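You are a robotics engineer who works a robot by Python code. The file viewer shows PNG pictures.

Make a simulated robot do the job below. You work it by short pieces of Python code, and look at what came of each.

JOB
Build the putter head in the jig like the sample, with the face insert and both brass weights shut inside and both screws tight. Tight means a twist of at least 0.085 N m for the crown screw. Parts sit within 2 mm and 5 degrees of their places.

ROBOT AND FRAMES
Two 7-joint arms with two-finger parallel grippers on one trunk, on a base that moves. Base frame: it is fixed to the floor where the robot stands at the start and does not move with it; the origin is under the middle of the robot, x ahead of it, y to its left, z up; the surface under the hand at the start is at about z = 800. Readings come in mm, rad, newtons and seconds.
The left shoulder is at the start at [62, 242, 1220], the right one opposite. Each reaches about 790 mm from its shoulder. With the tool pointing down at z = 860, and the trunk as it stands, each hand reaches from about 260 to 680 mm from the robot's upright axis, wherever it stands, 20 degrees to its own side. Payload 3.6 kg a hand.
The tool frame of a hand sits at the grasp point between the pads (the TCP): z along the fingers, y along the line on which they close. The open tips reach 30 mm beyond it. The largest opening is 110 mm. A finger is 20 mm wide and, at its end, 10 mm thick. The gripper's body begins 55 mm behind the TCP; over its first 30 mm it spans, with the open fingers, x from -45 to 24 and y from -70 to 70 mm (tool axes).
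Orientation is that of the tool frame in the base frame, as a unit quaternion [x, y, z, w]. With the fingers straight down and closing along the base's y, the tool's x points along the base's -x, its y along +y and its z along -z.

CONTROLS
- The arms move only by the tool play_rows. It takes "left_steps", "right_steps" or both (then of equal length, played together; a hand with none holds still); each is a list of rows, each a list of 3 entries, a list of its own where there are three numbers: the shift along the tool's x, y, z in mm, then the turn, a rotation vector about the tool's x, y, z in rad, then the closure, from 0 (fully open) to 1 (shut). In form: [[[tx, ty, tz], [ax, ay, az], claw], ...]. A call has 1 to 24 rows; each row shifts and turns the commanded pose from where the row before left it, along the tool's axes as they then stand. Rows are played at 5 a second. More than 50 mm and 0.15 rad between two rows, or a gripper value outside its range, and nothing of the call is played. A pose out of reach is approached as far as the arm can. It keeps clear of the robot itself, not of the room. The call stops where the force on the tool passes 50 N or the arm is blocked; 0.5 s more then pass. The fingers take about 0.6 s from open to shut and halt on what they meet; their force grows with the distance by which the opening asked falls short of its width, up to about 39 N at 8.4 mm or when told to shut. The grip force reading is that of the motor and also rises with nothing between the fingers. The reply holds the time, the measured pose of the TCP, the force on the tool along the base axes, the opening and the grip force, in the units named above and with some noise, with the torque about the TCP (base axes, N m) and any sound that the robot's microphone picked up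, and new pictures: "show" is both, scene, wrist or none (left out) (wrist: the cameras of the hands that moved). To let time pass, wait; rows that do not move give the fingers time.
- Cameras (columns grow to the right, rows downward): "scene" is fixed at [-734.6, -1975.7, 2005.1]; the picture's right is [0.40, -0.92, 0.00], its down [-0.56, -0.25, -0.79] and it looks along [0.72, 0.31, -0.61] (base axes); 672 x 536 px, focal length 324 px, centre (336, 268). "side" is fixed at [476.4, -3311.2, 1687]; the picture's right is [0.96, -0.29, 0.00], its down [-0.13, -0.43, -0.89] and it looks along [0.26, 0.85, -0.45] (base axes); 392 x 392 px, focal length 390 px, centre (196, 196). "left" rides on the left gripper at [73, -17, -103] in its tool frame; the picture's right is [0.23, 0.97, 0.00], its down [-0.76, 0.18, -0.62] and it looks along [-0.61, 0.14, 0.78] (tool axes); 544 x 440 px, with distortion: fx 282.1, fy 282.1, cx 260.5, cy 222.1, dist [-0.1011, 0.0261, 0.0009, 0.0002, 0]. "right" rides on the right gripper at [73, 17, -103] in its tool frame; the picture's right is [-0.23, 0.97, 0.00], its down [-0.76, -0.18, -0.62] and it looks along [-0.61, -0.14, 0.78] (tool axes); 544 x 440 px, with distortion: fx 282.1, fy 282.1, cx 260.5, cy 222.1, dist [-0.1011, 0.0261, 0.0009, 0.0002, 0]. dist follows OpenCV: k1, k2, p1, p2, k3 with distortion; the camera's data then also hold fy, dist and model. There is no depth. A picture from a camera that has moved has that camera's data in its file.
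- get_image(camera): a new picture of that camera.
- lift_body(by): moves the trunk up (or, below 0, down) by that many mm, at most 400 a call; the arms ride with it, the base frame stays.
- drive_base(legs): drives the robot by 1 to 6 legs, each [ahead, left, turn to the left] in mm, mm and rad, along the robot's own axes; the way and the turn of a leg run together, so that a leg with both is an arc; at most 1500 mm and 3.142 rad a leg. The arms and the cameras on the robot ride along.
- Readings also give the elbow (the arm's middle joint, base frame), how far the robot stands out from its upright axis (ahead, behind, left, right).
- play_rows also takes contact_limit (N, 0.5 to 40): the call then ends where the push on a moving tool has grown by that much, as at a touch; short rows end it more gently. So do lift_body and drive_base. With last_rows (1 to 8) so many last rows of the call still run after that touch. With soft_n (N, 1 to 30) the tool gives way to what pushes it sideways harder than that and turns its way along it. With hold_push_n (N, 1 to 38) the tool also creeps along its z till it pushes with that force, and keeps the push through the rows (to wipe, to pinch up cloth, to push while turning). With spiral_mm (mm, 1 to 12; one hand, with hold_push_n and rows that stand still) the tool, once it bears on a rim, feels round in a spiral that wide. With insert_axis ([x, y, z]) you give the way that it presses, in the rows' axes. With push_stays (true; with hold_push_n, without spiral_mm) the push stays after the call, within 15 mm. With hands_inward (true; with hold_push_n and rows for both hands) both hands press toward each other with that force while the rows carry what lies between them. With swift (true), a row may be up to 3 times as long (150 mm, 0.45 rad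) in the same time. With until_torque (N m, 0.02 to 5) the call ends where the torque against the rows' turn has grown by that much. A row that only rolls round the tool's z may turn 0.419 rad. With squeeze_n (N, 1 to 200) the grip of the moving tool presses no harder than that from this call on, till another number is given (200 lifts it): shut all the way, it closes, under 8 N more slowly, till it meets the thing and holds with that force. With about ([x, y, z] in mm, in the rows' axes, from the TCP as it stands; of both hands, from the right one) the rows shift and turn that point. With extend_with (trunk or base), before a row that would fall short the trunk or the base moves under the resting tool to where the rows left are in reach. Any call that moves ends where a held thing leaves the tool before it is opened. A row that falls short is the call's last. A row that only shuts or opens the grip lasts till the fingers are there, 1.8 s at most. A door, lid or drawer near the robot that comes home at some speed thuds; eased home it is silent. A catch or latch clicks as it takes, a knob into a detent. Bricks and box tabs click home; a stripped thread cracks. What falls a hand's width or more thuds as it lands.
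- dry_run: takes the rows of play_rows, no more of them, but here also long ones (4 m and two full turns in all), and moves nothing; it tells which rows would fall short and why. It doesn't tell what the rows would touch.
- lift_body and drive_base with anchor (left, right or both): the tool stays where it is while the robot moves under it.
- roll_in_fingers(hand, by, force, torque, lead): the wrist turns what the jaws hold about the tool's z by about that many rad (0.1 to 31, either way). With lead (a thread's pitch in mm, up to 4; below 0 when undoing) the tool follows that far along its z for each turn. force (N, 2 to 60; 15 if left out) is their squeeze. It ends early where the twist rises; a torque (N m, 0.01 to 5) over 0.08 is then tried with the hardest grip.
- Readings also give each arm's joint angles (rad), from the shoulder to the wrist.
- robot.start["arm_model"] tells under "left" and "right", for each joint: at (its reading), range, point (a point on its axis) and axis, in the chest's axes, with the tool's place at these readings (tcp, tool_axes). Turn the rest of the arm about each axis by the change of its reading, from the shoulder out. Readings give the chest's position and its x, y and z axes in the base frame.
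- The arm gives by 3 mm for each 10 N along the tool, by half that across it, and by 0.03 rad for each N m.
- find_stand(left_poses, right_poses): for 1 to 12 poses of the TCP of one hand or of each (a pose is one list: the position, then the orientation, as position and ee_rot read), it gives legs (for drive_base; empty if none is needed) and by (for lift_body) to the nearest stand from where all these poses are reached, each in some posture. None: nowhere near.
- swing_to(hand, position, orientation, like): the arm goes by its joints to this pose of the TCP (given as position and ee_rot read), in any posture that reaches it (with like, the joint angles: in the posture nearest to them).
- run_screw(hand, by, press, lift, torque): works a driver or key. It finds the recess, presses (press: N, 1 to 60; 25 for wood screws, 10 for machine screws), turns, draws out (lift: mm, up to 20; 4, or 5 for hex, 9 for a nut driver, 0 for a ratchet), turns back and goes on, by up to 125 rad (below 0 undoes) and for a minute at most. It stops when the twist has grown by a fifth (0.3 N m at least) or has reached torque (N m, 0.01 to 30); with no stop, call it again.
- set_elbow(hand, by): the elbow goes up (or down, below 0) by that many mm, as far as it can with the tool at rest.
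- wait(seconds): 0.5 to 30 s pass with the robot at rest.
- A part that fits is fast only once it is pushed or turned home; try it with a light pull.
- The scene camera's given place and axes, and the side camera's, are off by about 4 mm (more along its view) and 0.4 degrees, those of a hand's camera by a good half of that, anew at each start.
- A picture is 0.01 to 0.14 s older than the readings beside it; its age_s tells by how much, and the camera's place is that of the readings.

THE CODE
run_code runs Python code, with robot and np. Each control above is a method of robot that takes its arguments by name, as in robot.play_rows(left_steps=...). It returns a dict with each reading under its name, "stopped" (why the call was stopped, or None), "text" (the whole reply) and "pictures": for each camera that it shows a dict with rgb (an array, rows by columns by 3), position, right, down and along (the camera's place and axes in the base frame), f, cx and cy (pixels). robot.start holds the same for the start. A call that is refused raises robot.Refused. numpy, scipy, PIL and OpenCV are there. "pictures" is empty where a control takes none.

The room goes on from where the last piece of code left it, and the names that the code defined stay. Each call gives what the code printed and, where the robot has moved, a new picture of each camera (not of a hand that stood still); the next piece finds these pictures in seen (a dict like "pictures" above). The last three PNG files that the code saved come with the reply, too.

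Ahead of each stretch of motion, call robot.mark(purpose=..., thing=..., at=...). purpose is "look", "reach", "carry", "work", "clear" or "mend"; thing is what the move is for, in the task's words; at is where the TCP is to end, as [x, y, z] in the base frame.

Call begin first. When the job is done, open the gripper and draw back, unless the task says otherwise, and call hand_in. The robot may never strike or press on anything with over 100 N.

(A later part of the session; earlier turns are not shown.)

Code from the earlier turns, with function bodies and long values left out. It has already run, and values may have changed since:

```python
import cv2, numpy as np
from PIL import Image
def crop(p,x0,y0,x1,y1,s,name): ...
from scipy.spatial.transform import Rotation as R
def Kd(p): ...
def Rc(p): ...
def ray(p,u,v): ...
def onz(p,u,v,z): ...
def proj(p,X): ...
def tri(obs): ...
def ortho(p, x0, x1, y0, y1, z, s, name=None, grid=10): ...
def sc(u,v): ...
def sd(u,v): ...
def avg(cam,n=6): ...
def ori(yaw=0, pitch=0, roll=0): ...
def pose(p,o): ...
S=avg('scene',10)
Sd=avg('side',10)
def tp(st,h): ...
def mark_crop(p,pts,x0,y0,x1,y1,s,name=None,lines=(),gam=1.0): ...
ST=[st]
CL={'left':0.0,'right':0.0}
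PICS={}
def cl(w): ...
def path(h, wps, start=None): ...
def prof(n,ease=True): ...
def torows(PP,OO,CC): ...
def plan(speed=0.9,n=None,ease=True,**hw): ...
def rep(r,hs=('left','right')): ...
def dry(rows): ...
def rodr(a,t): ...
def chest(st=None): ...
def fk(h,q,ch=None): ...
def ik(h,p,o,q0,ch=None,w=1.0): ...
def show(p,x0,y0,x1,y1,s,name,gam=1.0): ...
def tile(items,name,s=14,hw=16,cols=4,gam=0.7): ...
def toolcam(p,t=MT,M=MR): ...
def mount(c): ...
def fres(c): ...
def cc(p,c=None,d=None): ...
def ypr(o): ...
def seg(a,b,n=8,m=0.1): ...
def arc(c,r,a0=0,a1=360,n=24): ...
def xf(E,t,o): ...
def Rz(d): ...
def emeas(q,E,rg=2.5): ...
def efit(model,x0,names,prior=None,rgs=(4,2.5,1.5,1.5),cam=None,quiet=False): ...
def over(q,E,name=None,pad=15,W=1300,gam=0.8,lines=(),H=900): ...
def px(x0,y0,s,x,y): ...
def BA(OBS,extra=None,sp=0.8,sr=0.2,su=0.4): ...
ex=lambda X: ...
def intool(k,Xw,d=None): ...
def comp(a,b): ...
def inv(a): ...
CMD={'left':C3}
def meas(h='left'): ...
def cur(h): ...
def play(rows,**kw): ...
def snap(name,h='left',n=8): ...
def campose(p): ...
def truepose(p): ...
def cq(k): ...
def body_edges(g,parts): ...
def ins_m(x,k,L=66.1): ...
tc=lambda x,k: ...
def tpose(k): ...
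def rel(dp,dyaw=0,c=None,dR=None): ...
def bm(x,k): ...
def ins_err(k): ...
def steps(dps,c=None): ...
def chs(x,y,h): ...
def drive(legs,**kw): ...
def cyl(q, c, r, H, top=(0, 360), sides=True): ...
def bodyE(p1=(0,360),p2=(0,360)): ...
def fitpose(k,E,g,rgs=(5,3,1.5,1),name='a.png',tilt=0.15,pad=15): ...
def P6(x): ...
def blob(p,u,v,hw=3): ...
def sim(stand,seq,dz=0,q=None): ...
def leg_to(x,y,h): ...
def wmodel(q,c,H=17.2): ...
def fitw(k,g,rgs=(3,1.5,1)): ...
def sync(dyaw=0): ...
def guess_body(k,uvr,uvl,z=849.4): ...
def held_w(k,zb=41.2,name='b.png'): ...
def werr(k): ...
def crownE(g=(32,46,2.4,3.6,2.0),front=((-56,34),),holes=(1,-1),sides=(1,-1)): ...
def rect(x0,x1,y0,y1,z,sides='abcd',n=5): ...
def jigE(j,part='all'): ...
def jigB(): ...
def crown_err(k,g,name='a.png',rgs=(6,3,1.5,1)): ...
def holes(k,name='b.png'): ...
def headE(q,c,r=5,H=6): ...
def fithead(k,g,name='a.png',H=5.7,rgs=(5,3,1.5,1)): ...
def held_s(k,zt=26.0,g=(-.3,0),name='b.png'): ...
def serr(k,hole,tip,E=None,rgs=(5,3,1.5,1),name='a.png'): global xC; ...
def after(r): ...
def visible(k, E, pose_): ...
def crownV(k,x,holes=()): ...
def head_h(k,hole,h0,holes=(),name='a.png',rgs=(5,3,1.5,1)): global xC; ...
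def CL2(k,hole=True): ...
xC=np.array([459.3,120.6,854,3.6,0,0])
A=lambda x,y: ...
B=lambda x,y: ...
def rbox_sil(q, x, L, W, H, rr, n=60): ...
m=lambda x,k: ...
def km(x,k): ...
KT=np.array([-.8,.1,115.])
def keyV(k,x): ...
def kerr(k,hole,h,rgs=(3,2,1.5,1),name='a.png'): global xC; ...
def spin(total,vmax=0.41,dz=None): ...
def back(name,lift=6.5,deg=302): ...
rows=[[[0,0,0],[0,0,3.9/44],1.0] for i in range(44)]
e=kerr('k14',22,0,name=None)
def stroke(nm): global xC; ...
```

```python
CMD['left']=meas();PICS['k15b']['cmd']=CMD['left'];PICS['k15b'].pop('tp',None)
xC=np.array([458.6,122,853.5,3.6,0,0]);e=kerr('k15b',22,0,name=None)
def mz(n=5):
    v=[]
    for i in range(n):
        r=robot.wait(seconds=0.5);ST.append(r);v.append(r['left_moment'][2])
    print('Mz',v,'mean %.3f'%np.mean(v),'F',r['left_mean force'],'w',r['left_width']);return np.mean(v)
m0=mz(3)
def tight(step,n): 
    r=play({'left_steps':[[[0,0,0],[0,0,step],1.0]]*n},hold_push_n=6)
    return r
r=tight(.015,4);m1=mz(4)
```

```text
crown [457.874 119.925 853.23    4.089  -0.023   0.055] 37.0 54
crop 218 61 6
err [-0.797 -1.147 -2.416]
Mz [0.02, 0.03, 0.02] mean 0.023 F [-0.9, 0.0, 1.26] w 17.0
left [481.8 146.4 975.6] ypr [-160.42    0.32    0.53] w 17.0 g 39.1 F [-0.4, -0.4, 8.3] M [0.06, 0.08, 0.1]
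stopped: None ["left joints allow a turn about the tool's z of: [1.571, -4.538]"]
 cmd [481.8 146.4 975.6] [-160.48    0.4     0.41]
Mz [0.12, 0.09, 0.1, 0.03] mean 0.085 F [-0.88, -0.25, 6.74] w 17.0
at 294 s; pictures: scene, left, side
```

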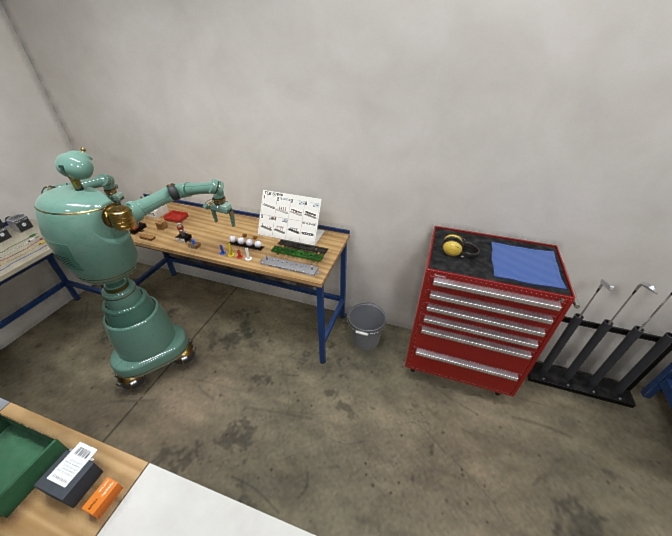

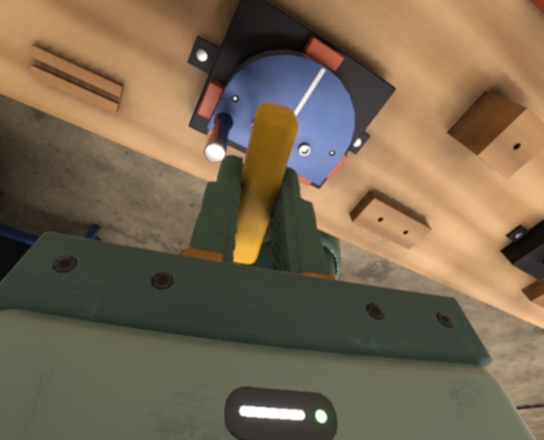

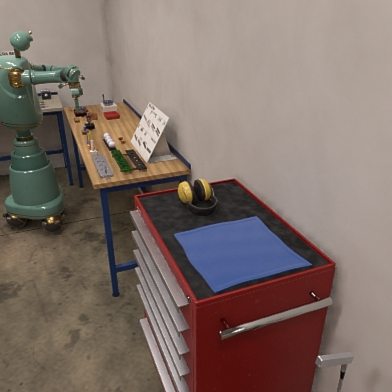

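```python
r=tight(.018,4);m1=mz(5)
```

```text
left [482.1 145.9 975.6] ypr [-164.13    0.26    0.2 ] w 17.0 g 39.1 F [-0.6, -0.5, 5.6] M [0.05, 0.04, 0.14]
stopped: None ["left joints allow a turn about the tool's z of: [1.745, -4.538]"]
 cmd [482.1 145.9 975.6] [-164.61    0.37    0.43]
Mz [0.15, 0.12, 0.14, 0.16, 0.14] mean 0.142 F [-0.52, -0.78, 6.44] w 17.0
at 298 s; pictures: scene, left, side
```

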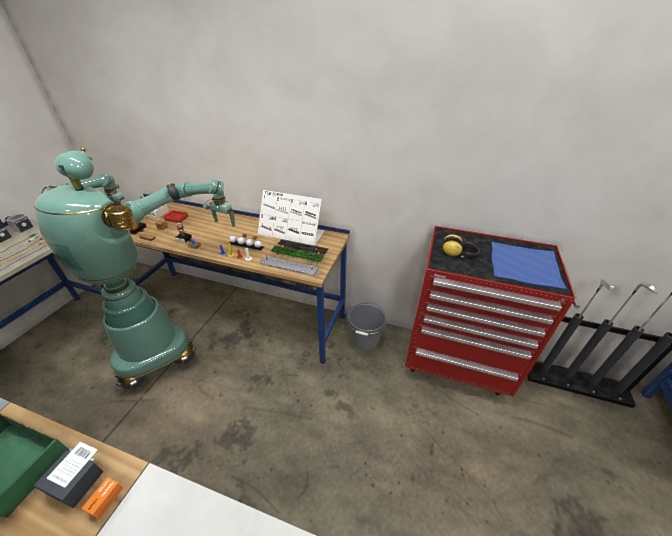

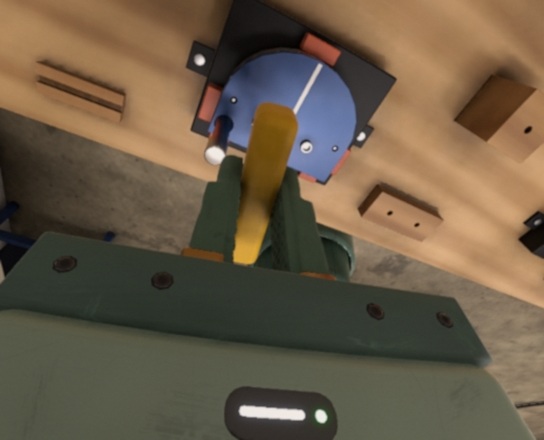

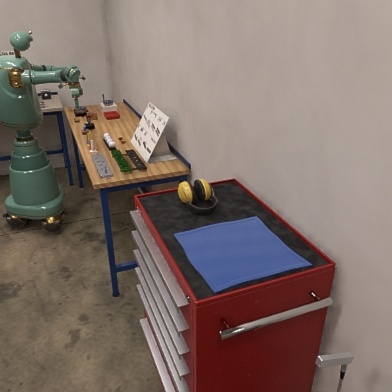

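```python
r=play({'left_steps':[[[0,0,-.5],[0,0,-.035],1.0]]*2});m1=mz(2)
if abs(m1)<0.04:
    robot.mark(purpose='reach',thing='first crown screw, with the hex key',at=[484.3,101,976])
    r=play(steps([[0,0,2],[0,0,3],[0,0,3.5]]),contact_limit=12)
    p=snap('k16');e=kerr('k16',-22,5.9)
    if r['stopped'] is None and abs(xC[2]-854)<2.5:
        t,o=CMD['left'];b=t+o.apply(KT)+[e[0],e[1],0];o2=ori(-100)
        r=play(plan(left=[(b-o2.apply(KT),o2,1)],speed=0.95))
        p=snap('k17');e=kerr('k17',-22,5.9);
        x_=xC.copy();m=lambda x,k:xf(arc([24.1+x[1],22+x[2],x[0]],4.85,n=20),*P6(xC))
        efit(m,[6,0,0],['k17'],prior=lambda x:x[1:]/.15,rgs=(2,1),cam=lambda x,k:cq(k))
```

```text
left [482.5 145.9 975.6] ypr [-160.77    0.4     0.28] w 17.0 g 39.1 F [-0.8, -0.9, 4.2] M [-0.03, 0.08, -0.01]
stopped: None ["left joints allow a turn about the tool's z of: [1.571, -4.538]"]
 cmd [482.104 145.909 976.6  ] [-160.6     0.4     0.41]
Mz [0.02, 0.0] mean 0.010 F [-0.41, -0.6, 3.63] w 17.0
left [484.  146.3 981.9] ypr [-160.78    0.51    0.26] w 17.0 g 38.1 F [-0.7, -0.8, 0.2] M [0.0, -0.03, 0.04]
stopped: None ["left joints allow a turn about the tool's z of: [1.571, -4.538]"]
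 cmd [482.104 145.909 985.1  ] [-160.6     0.4     0.41]
k16 from cam [482.705 146.168 983.787] [-160.63    0.43    0.35]
crown [457.535 120.761 855.782   3.632   0.029  -0.034] 40.6 56
crop 216 55 6
err [  1.603 -44.48   -2.417]
left [481.8 102.7 982.2] ypr [-100.14    0.07    0.09] w 17.0 g 38.4 F [0.2, 0.4, -0.2] M [0.01, 0.0, -0.03]
stopped: None ["left joints allow a turn about the tool's z of: [3.142, -3.316]"]
 cmd [482.513 100.793 985.112] [-100.    0.   -0.]
k17 from cam [482.192 101.41  983.868] [-100.05    0.01    0.04]
crown [458.395 120.456 855.968   3.793   0.036  -0.012] 63.4 83
crop 210 0 5
err [ 1.681 -0.469 -2.311]
fit [ 4.492 -0.197 -0.034] 
 sd [1.03  0.063 0.136] rms 0.41 [20]
at 303 s; pictures: scene, left, side, a.png
```

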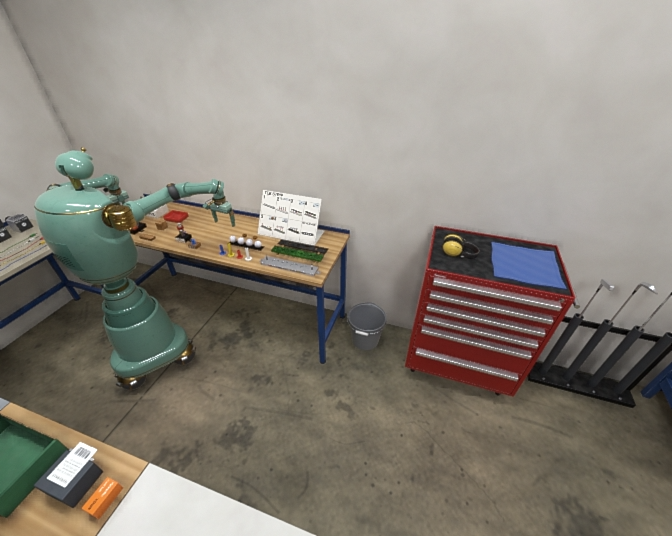

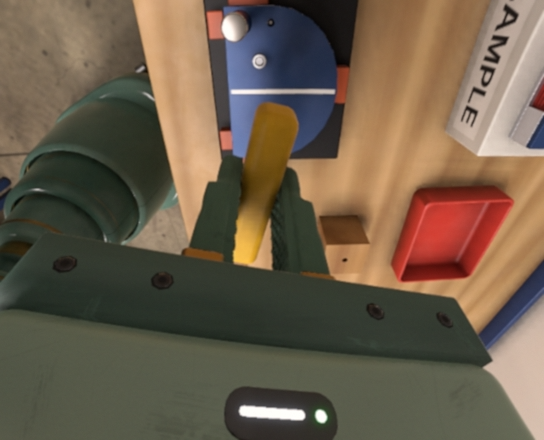

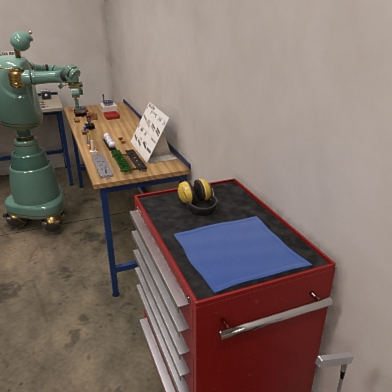

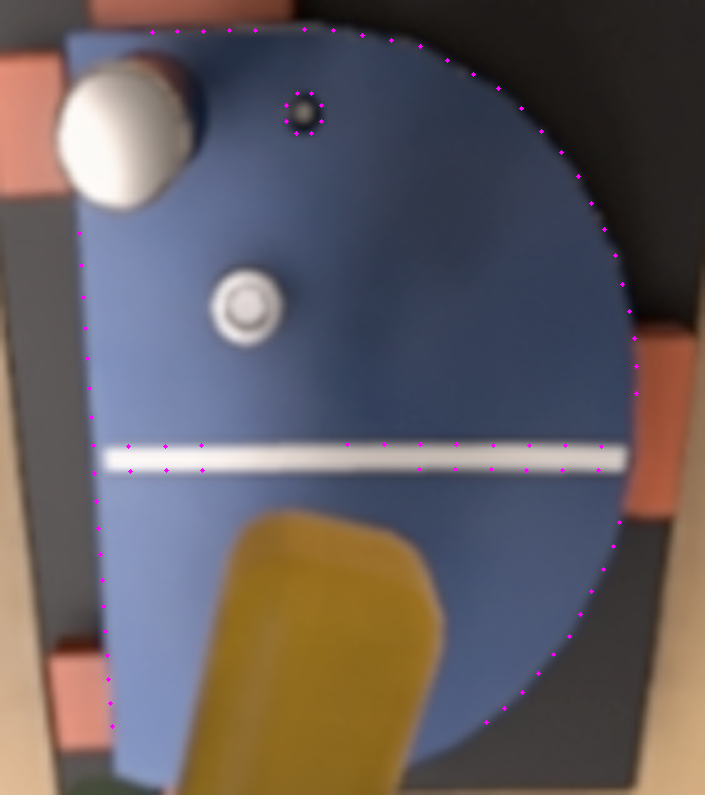

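```python
robot.mark(purpose='work',thing='first crown screw, with the hex key',at=[483.5,102,975])
r=play(steps([[e[0]*.9,e[1]*.9,-1],[0,0,-.8]]))
rows=[[[0,0,0],[0,0,a],1.0] for a in [0,0,.02,.04]+[.06]*20]
r=play({'left_steps':rows},hold_push_n=5,until_torque=0.07)
if r['stopped']: CMD['left']=meas()
p=snap('k18');xC[2]=853.6;e=kerr('k18',-22,0,name=None);m1=mz(2)
```

```text
left [483.3  99.7 980.2] ypr [-100.14    0.07    0.09] w 17.0 g 39.0 F [-0.9, -0.2, -1.0] M [0.02, -0.04, -0.03]
stopped: None ["left joints allow a turn about the tool's z of: [3.142, -3.316]"]
 cmd [484.026 100.371 983.312] [-100.    0.   -0.]
left [484.1 101.4 974.1] ypr [-110.27   -0.25    0.04] w 17.0 g 39.3 F [-0.1, 0.0, 1.4] M [0.04, 0.1, 0.01]
stopped: stopped in row 8 (left hand): the torque grew by the amount asked; the commanded pose is now the measured one ["left joints allow a turn about the tool's z of: [2.967, -3.491]", 'stopped in row 8 (left hand): the torque grew by the amount asked; the commanded pose is now the measured one']
 cmd [484.1 101.4 974.1] [-172.19    0.      0.  ]
k18 from cam [484.017 101.542 974.423] [-110.27   -0.28    0.02]
crown [458.502 120.871 853.537   3.717  -0.043   0.034] 61.3 84
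crop 196 0 5
err [-0.094 -0.806 -1.179]
Mz [-0.01, 0.03] mean 0.010 F [-0.29, 0.03, 1.26] w 17.0
at 306 s; pictures: scene, left, side
```

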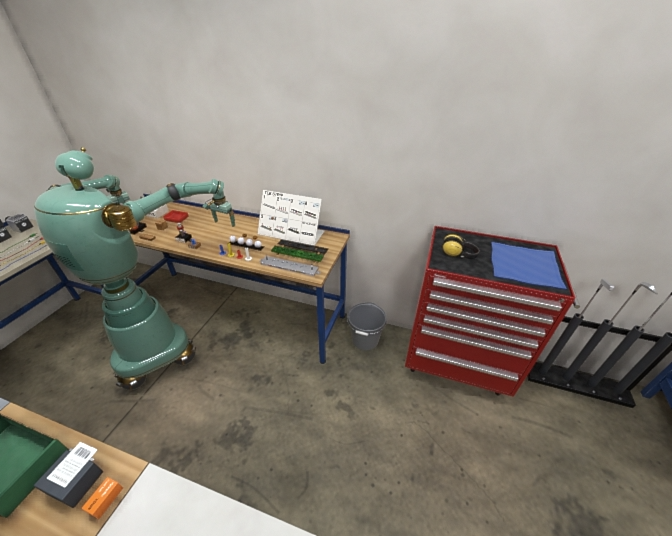

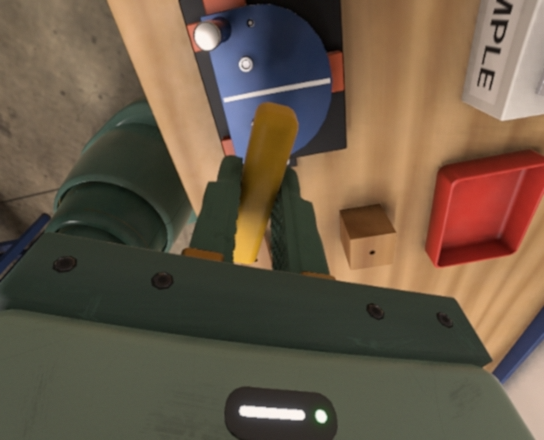

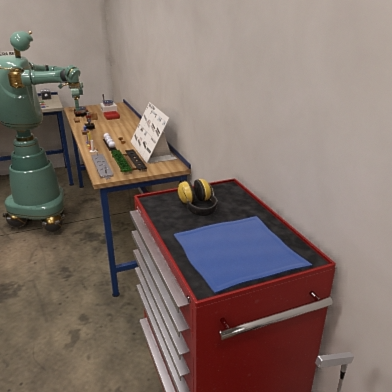

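```python
r=tight(.015,4);m1=mz(4)
for i in range(4):
    if m1>0.125: break
    r=tight(min(.018,max(.008,(0.15-m1)/1.0/4)),4);m1=mz(5)
```

```text
left [484.1 101.3 974.1] ypr [-112.75   -0.32   -0.06] w 17.0 g 39.0 F [-0.9, 0.8, 7.2] M [0.02, 0.15, 0.22]
stopped: None ["left joints allow a turn about the tool's z of: [2.793, -3.491]"]
 cmd [484.1 101.3 974.1] [-113.71   -0.26    0.02]
Mz [0.23, 0.22, 0.23, 0.21] mean 0.223 F [-1.02, 0.98, 6.04] w 17.0
at 309 s; pictures: scene, side
```

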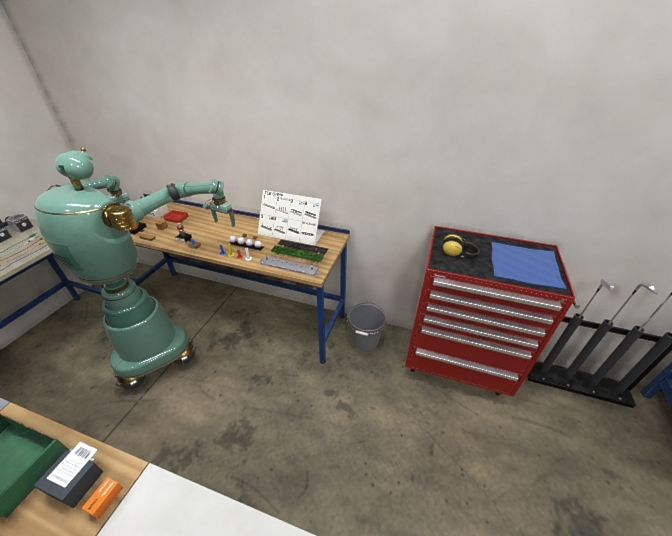

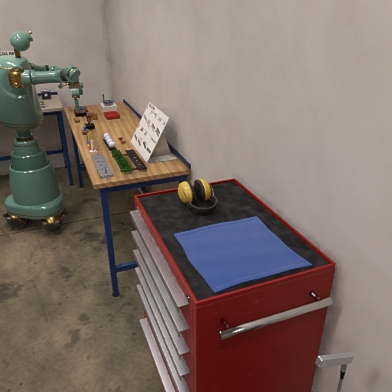

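```python
r=play({'left_steps':[[[0,0,-.8],[0,0,-.036],1.0]]*2});m1=mz(2)
if abs(m1)<0.045:
    robot.mark(purpose='carry',thing='hex key, back to its block',at=[593.5,-58,921])
    r=play(steps([[0,0,2],[0,0,3],[0,0,3.5]]),contact_limit=12);sync()
    if r['stopped'] is None:
        t,o=CMD['left'];o2=ori(-85.2)
        r=play(plan(left=[(t+[6,-8,12],ori(-106),1),([585,-46,996],o2,1),([593.8,-58,984],o2,1)],speed=0.7))
        p=snap('k19');show(p,200,50,330,170,8,'a.png',0.8)
show(PICS['k18'],325,190,415,280,9,'b.png',0.8)
```

```text
left [483.6 100.9 974.1] ypr [-109.54   -0.57   -0.02] w 17.0 g 38.7 F [-0.7, -0.6, 1.1] M [-0.03, 0.02, 0.0]
stopped: None ["left joints allow a turn about the tool's z of: [2.967, -3.491]"]
 cmd [484.097 101.294 975.7  ] [-109.58   -0.25    0.04]
Mz [0.01, 0.02] mean 0.015 F [-0.17, 0.2, 1.73] w 17.0
left [485.  100.8 982.2] ypr [-109.54   -0.6     0.14] w 17.0 g 38.6 F [0.6, 0.2, -0.6] M [-0.01, 0.02, 0.02]
stopped: None ["left joints allow a turn about the tool's z of: [2.967, -3.491]"]
 cmd [484.097 101.294 984.2  ] [-109.58   -0.25    0.04]
left [592.3 -58.  983.8] ypr [-84.89  -0.07   0.25] w 17.0 g 38.8 F [-0.3, -0.5, -1.2] M [0.04, -0.04, 0.01]
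stopped: None ["left joints allow a turn about the tool's z of: [3.491, -3.491]"]
 cmd [593.8 -58.  984. ] [-85.2   0.   -0. ]
k19 from cam [593.007 -57.763 983.829] [-85.07  -0.03   0.08]
at 314 s; pictures: scene, left, side, a.png, b.png
```

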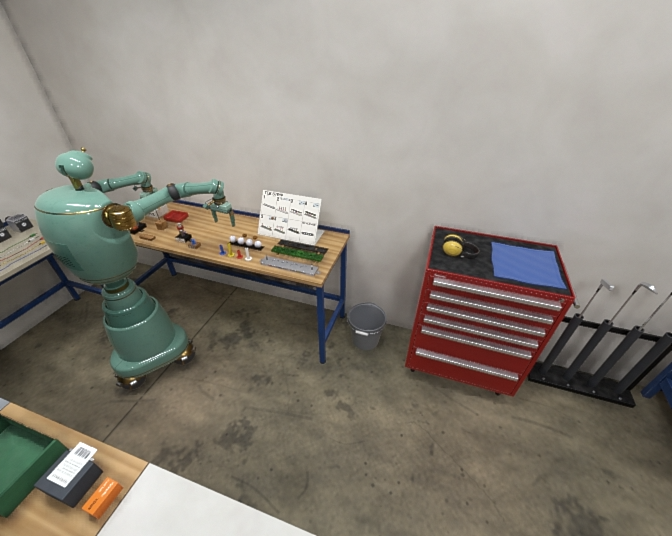

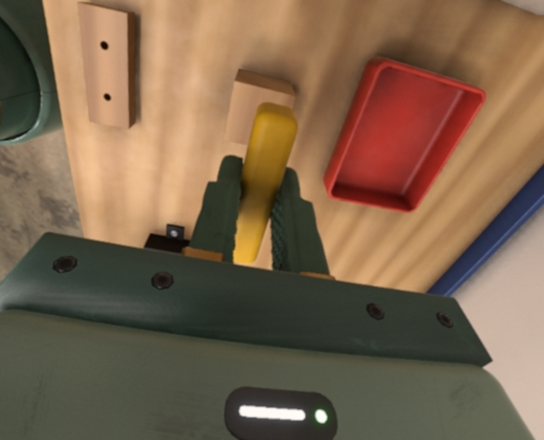

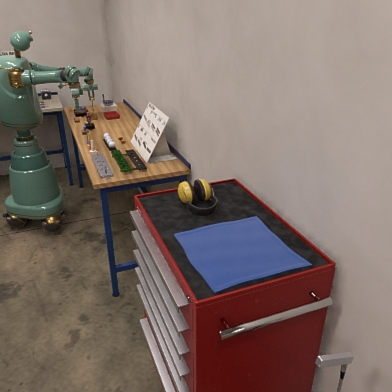

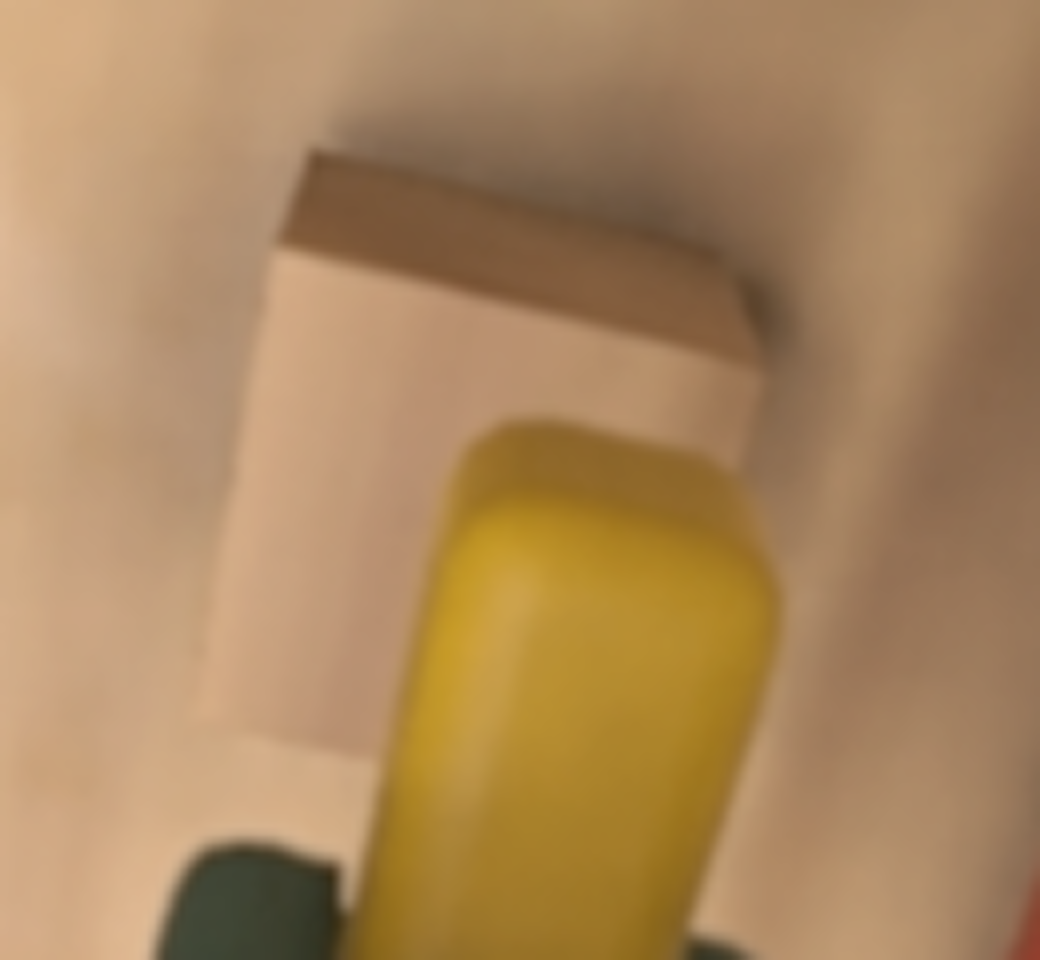

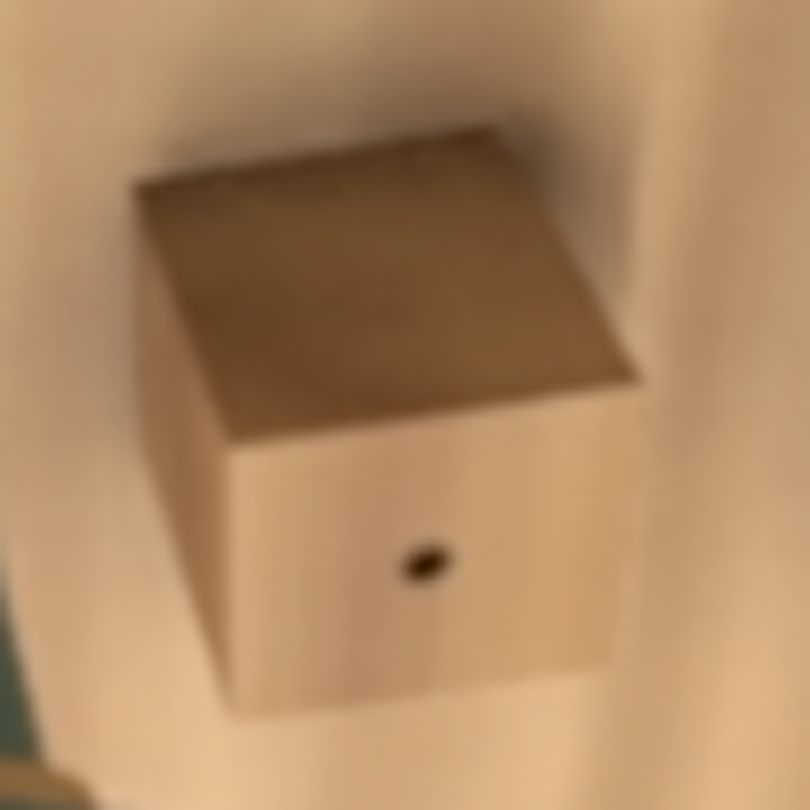

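```python
BE=np.vstack([seg([-25,25,0],[25,25,0],14,.06),seg([-25,-25,0],[-25,25,0],14,.06),seg([25,17,0],[25,25,0],4,.15),seg([-22,-25,0],[-7,-25,0],6),seg([-25,25,0],[-25,25,-54],5,.15),seg([25,25,0],[25,25,-54],5,.15)])
def berr(k,name='a.png'):
    m=lambda x,k:xf(BE,x[:3],Rz(x[3]))
    x=efit(m,[593.2,-58.3,853.6,4.7],[k],prior=lambda x:[(x[2]-853.8)/.6,(x[3]-4.7)/.3],rgs=(4,2,1.5,1),cam=lambda x,k:cq(k))
    over(cq(k),m(x,k),name);t,o=tpose(k);e=x[:3]-(t+o.apply(KT));print('err',e);return e
e=berr('k19')
if np.abs(e[:2]).max()<4 and -14<e[2]<-6:
    dz=e[2]+2.5
    r=play(steps([[e[0]*.6,e[1]*.6,dz*.35],[e[0]*.4,e[1]*.4,dz*.35],[0,0,dz*.3]]))
    p=snap('k20');e=berr('k20')
for k in ('k4','k19'): print(PICS[k]['rgb'][98:108,275].astype(int)@[1,0,-1],PICS[k]['rgb'][258:268,246].astype(int)@[1,0,-1])
```

```text
fit [594.083 -59.906 851.927   4.935] 
 sd [0.061 0.104 0.373 0.153] rms 0.79 [46]
crop 208 54 8
err [  0.737  -1.435 -12.201]
left [595.  -59.4 973. ] ypr [-84.89  -0.07   0.25] w 17.0 g 38.8 F [0.0, -0.1, -0.8] M [-0.02, 0.01, -0.01]
stopped: None ["left joints allow a turn about the tool's z of: [3.491, -3.491]"]
 cmd [594.537 -59.435 974.299] [-85.2   0.   -0. ]
k20 from cam [594.365 -59.179 974.086] [-85.08  -0.01   0.08]
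fit [594.182 -59.824 851.828   5.024] 
 sd [0.059 0.103 0.367 0.15 ] rms 0.92 [47]
crop 206 54 8
err [-0.505  0.099 -2.558]
[-41 -41 -39 -29  -6  30  67  92 102 105] [177 178 179 178 167 143 110  75  45  23]
[82 81 82 82 83 85 89 92 94 95] [171 172 173 173 161 138 108  77  50  27]
at 315 s; pictures: scene, left, side, a.png
```

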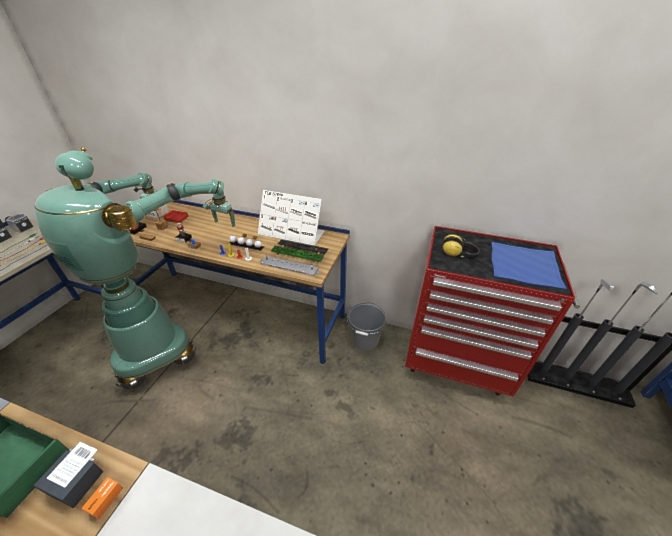

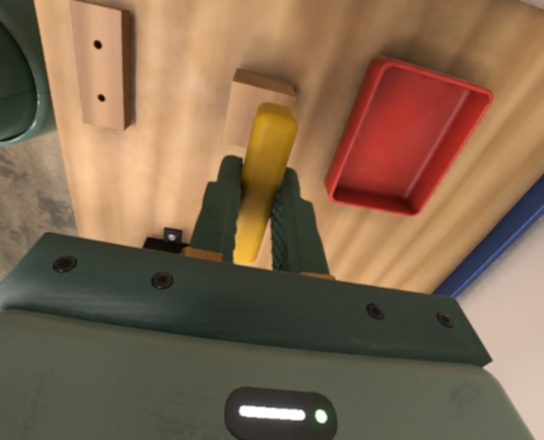

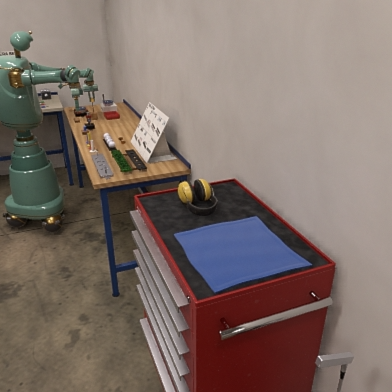

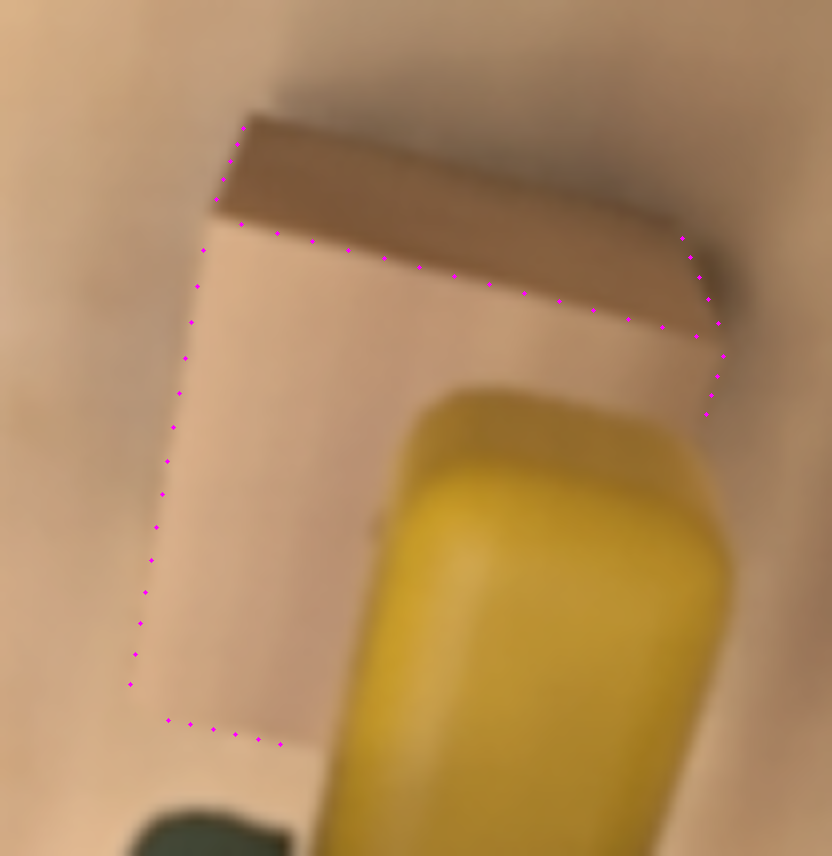

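```python
def bfit(k,z,idx):
    def m(x,k):
        E=BE[idx].copy();E[:,:2]*=x[3]/25;return xf(E,[x[0],x[1],z],Rz(x[2]))
    x=efit(m,[593.5,-58.8,4.7,24.8],[k],prior=lambda x:[(x[2]-4.7)/.3],rgs=(3,2,1.5,1),cam=lambda x,k:cq(k),quiet=True)
    t,o=tpose(k);T=o.inv().apply(np.array([x[0],x[1],z])-t);print(k,z,x,'hole in tool',T);return T
for z in (852,854):
    T3=bfit('k3',z,np.r_[0:5,14:25,38:48]);T20=bfit('k20',z,np.arange(len(BE)))
e=CMD['left'][1].apply(np.r_[(T20-KT)[:2],0]);print(e)
e=(e+np.array([-.5,.1,0]))/2
r=play(steps([[e[0],e[1],-.2],[0,0,-.8],[0,0,-1.2],[0,0,-1.5],[0,0,-2],[0,0,-3]]+[[0,0,-4.5]]*8+[[0,0,-3.5],[0,0,-2.5],[0,0,-1.5],[0,0,-1]]),contact_limit=4)
```

```text
k3 852 [593.382 -59.303   4.595  24.986] hole in tool [-1.885  0.03  68.131]
k20 852 [594.061 -59.651   5.119  24.829] hole in tool [ -0.475  -0.504 122.086]
k3 854 [593.137 -58.458   4.583  24.704] hole in tool [-1.021 -0.145 66.132]
k20 854 [593.874 -59.005   5.124  24.608] hole in tool [  0.185  -0.632 120.086]
[-0.812  0.92  -0.   ]
left [593.4 -58.  921.5] ypr [-84.89  -0.07   0.25] w 17.0 g 39.4 F [0.4, -0.3, -0.2] M [-0.01, 0.0, 0.01]
stopped: None ["left joints allow a turn about the tool's z of: [3.142, -2.967]"]
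 cmd [593.881 -58.925 921.099] [-85.2   0.   -0. ]
at 319 s; pictures: scene, left, side
```

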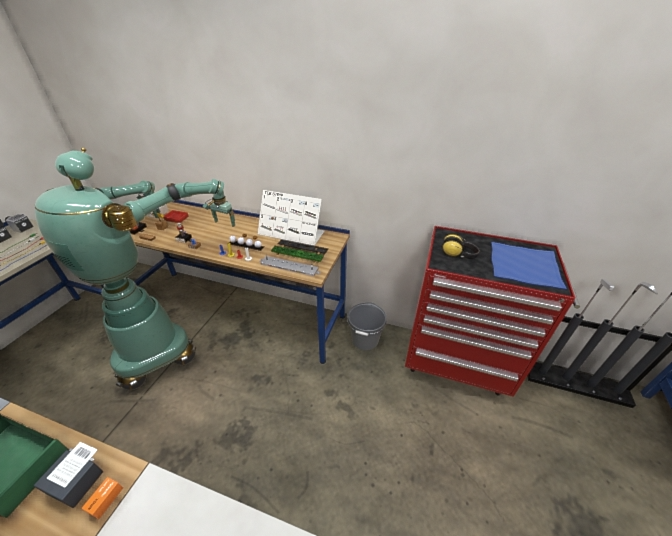

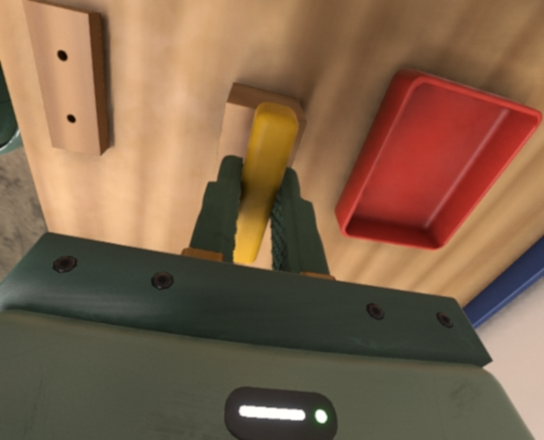

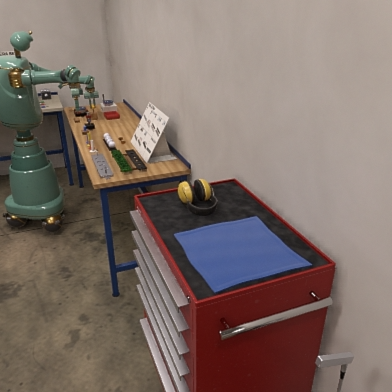

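```python
robot.mark(purpose='clear',thing='hex key',at=[400,85,1000])
rows=steps([[0,0,-.5],[0,0,0]],c=cl(45));CL['left']=cl(45);t,o=CMD['left']
rows['left_steps']+=plan(left=[(t+[0,0,30],o,cl(60)),(t+[-4,3,62],ori(-82),cl(85)),([400,85,1000],ori(5,8),0)],speed=0.85)['left_steps']
d_=dry(rows)
if 'every row' in d_['text']:
    r=play(rows);p=snap('end')
    xC=np.array([458.7,120.8,853.7,3.7,0,0])
    E=np.vstack([crownV('end',xC),seg([0,-56,0],[0,56,0],20,.03)]);xC=fitpose('end',E,xC[:4],rgs=(3,2,1.5,1),name='b.png')
    for hole in (22,-22):
        m=lambda x,k:xf(arc([24.1+x[1],hole+x[2],x[0]],4.85,n=20),*P6(xC))
        efit(m,[6,0,0],['end'],prior=lambda x:x[1:]/.15,rgs=(2,1),cam=lambda x,k:cq(k))
    u,v=proj(cq('end'),[[490,122,860]])[0].astype(int)
    Image.fromarray(np.ascontiguousarray(mark_crop(p,[],u-85,v-65,u+85,v+55,8,None,(),0.75)[::-1,::-1])).save('a.png')
print([ (s['t'],l) for s in ST for l in s['text'].split('\n') if any(w in l.lower() for w in ('sound','heard','crack','thud','click'))])
```

```text
18 rows: every row is in reach
left [398.7  85.2 999.9] ypr [4.94 8.27 0.1 ] w 109.6 g 0.0 F [-0.2, 0.8, -0.5] M [0.01, 0.02, 0.04]
stopped: None ["left joints allow a turn about the tool's z of: [4.712, -1.222]"]
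 cmd [399.999  85.    999.5  ] [5. 8. 0.]
end from cam [399.342  85.021 999.763] [5.   8.08 0.04]
fit [456.669 121.055 856.255   3.55   -0.115  -0.181] 
 sd [0.286 0.099 0.363 0.118 0.122 0.116] rms 0.89 [92]
crop 202 128 8
fit [ 7.441  0.193 -0.482] 
 sd [0.26  0.143 0.11 ] rms 1.24 [20]
fit [ 7.846 -0.003 -0.099] 
 sd [0.27  0.148 0.09 ] rms 0.75 [20]
[]
at 323 s; pictures: scene, left, side, b.png, a.png
```

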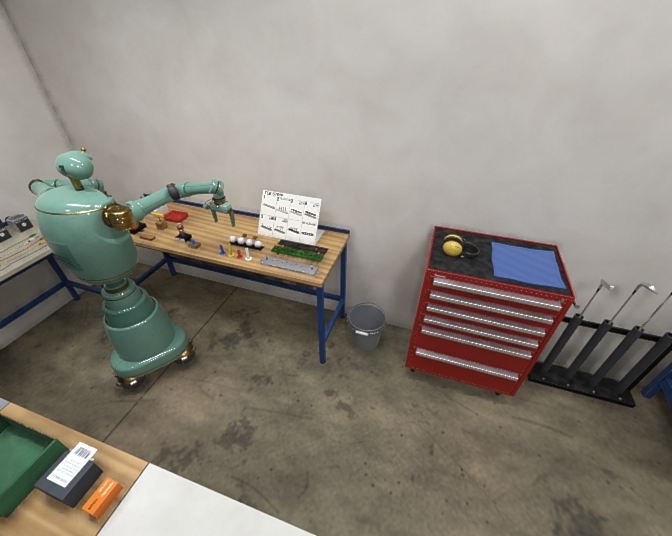

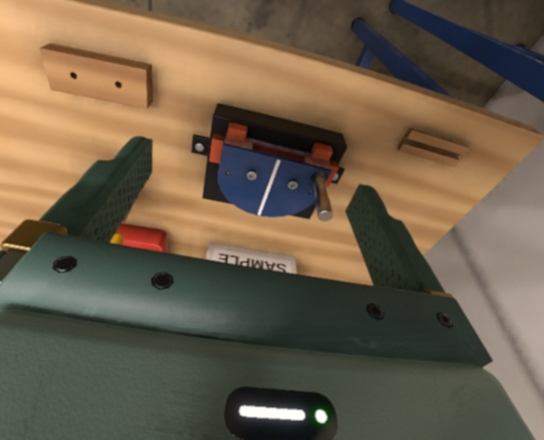

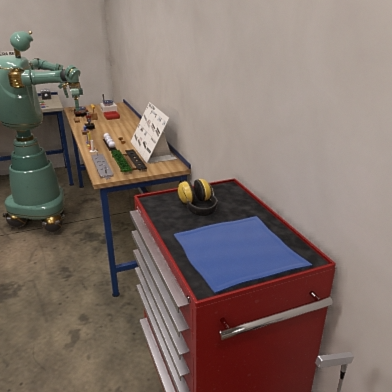

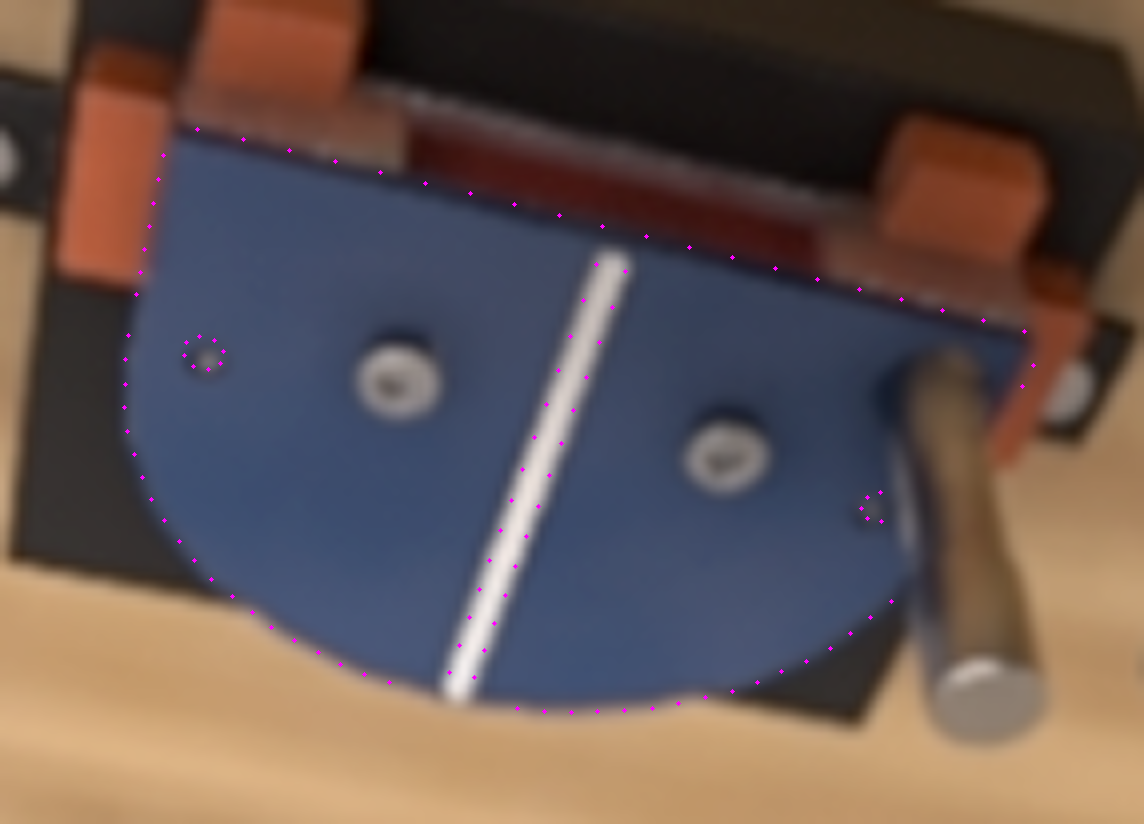

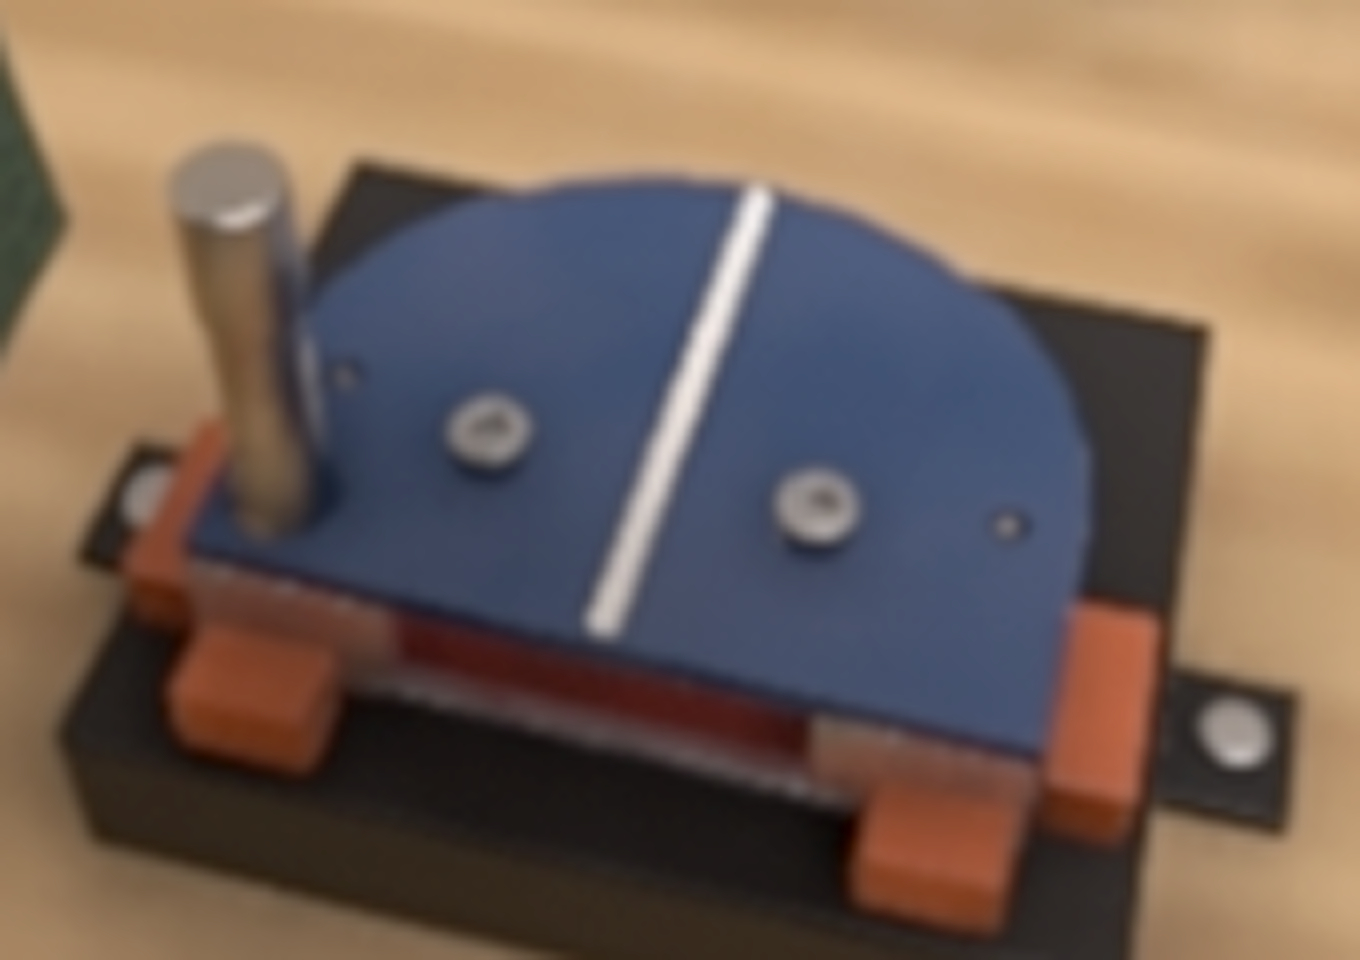

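```python
xC=np.array([458.7,120.8,854,3.7,0,0])
E=np.vstack([crownV('end',xC),seg([0,-56,-4],[0,-30,-4],7),seg([0,30,-4],[0,56,-4],7)]);xC=fitpose('end',E,xC[:4],rgs=(2,1.5,1),name=None)
for hole in (22,-22):
    m=lambda x,k:xf(arc([24.1+x[1],hole+x[2],x[0]],4.85,n=20),*P6(xC))
    efit(m,[6,0,0],['end'],prior=lambda x:x[1:]/.15,rgs=(2,1),cam=lambda x,k:cq(k))
Se=avg('scene',10);Sde=avg('side',10)
Image.fromarray(np.vstack([mark_crop(q,[],130,185,350,290,6) for q in (S,Se)])).save('a.png')
Image.fromarray(np.hstack([mark_crop(q,[],60,85,150,185,8) for q in (Sd,Sde)])).save('b.png')
```

```text
fit [460.297 121.632 853.767   3.666   0.383  -0.016] 
 sd [0.255 0.106 0.352 0.11  0.123 0.118] rms 0.76 [91]
fit [ 5.798 -0.049  0.062] 
 sd [0.269 0.143 0.106] rms 0.94 [20]
fit [ 5.653 -0.032  0.048] 
 sd [0.284 0.149 0.096] rms 0.95 [20]
at 323 s; pictures: a.png, b.png
```

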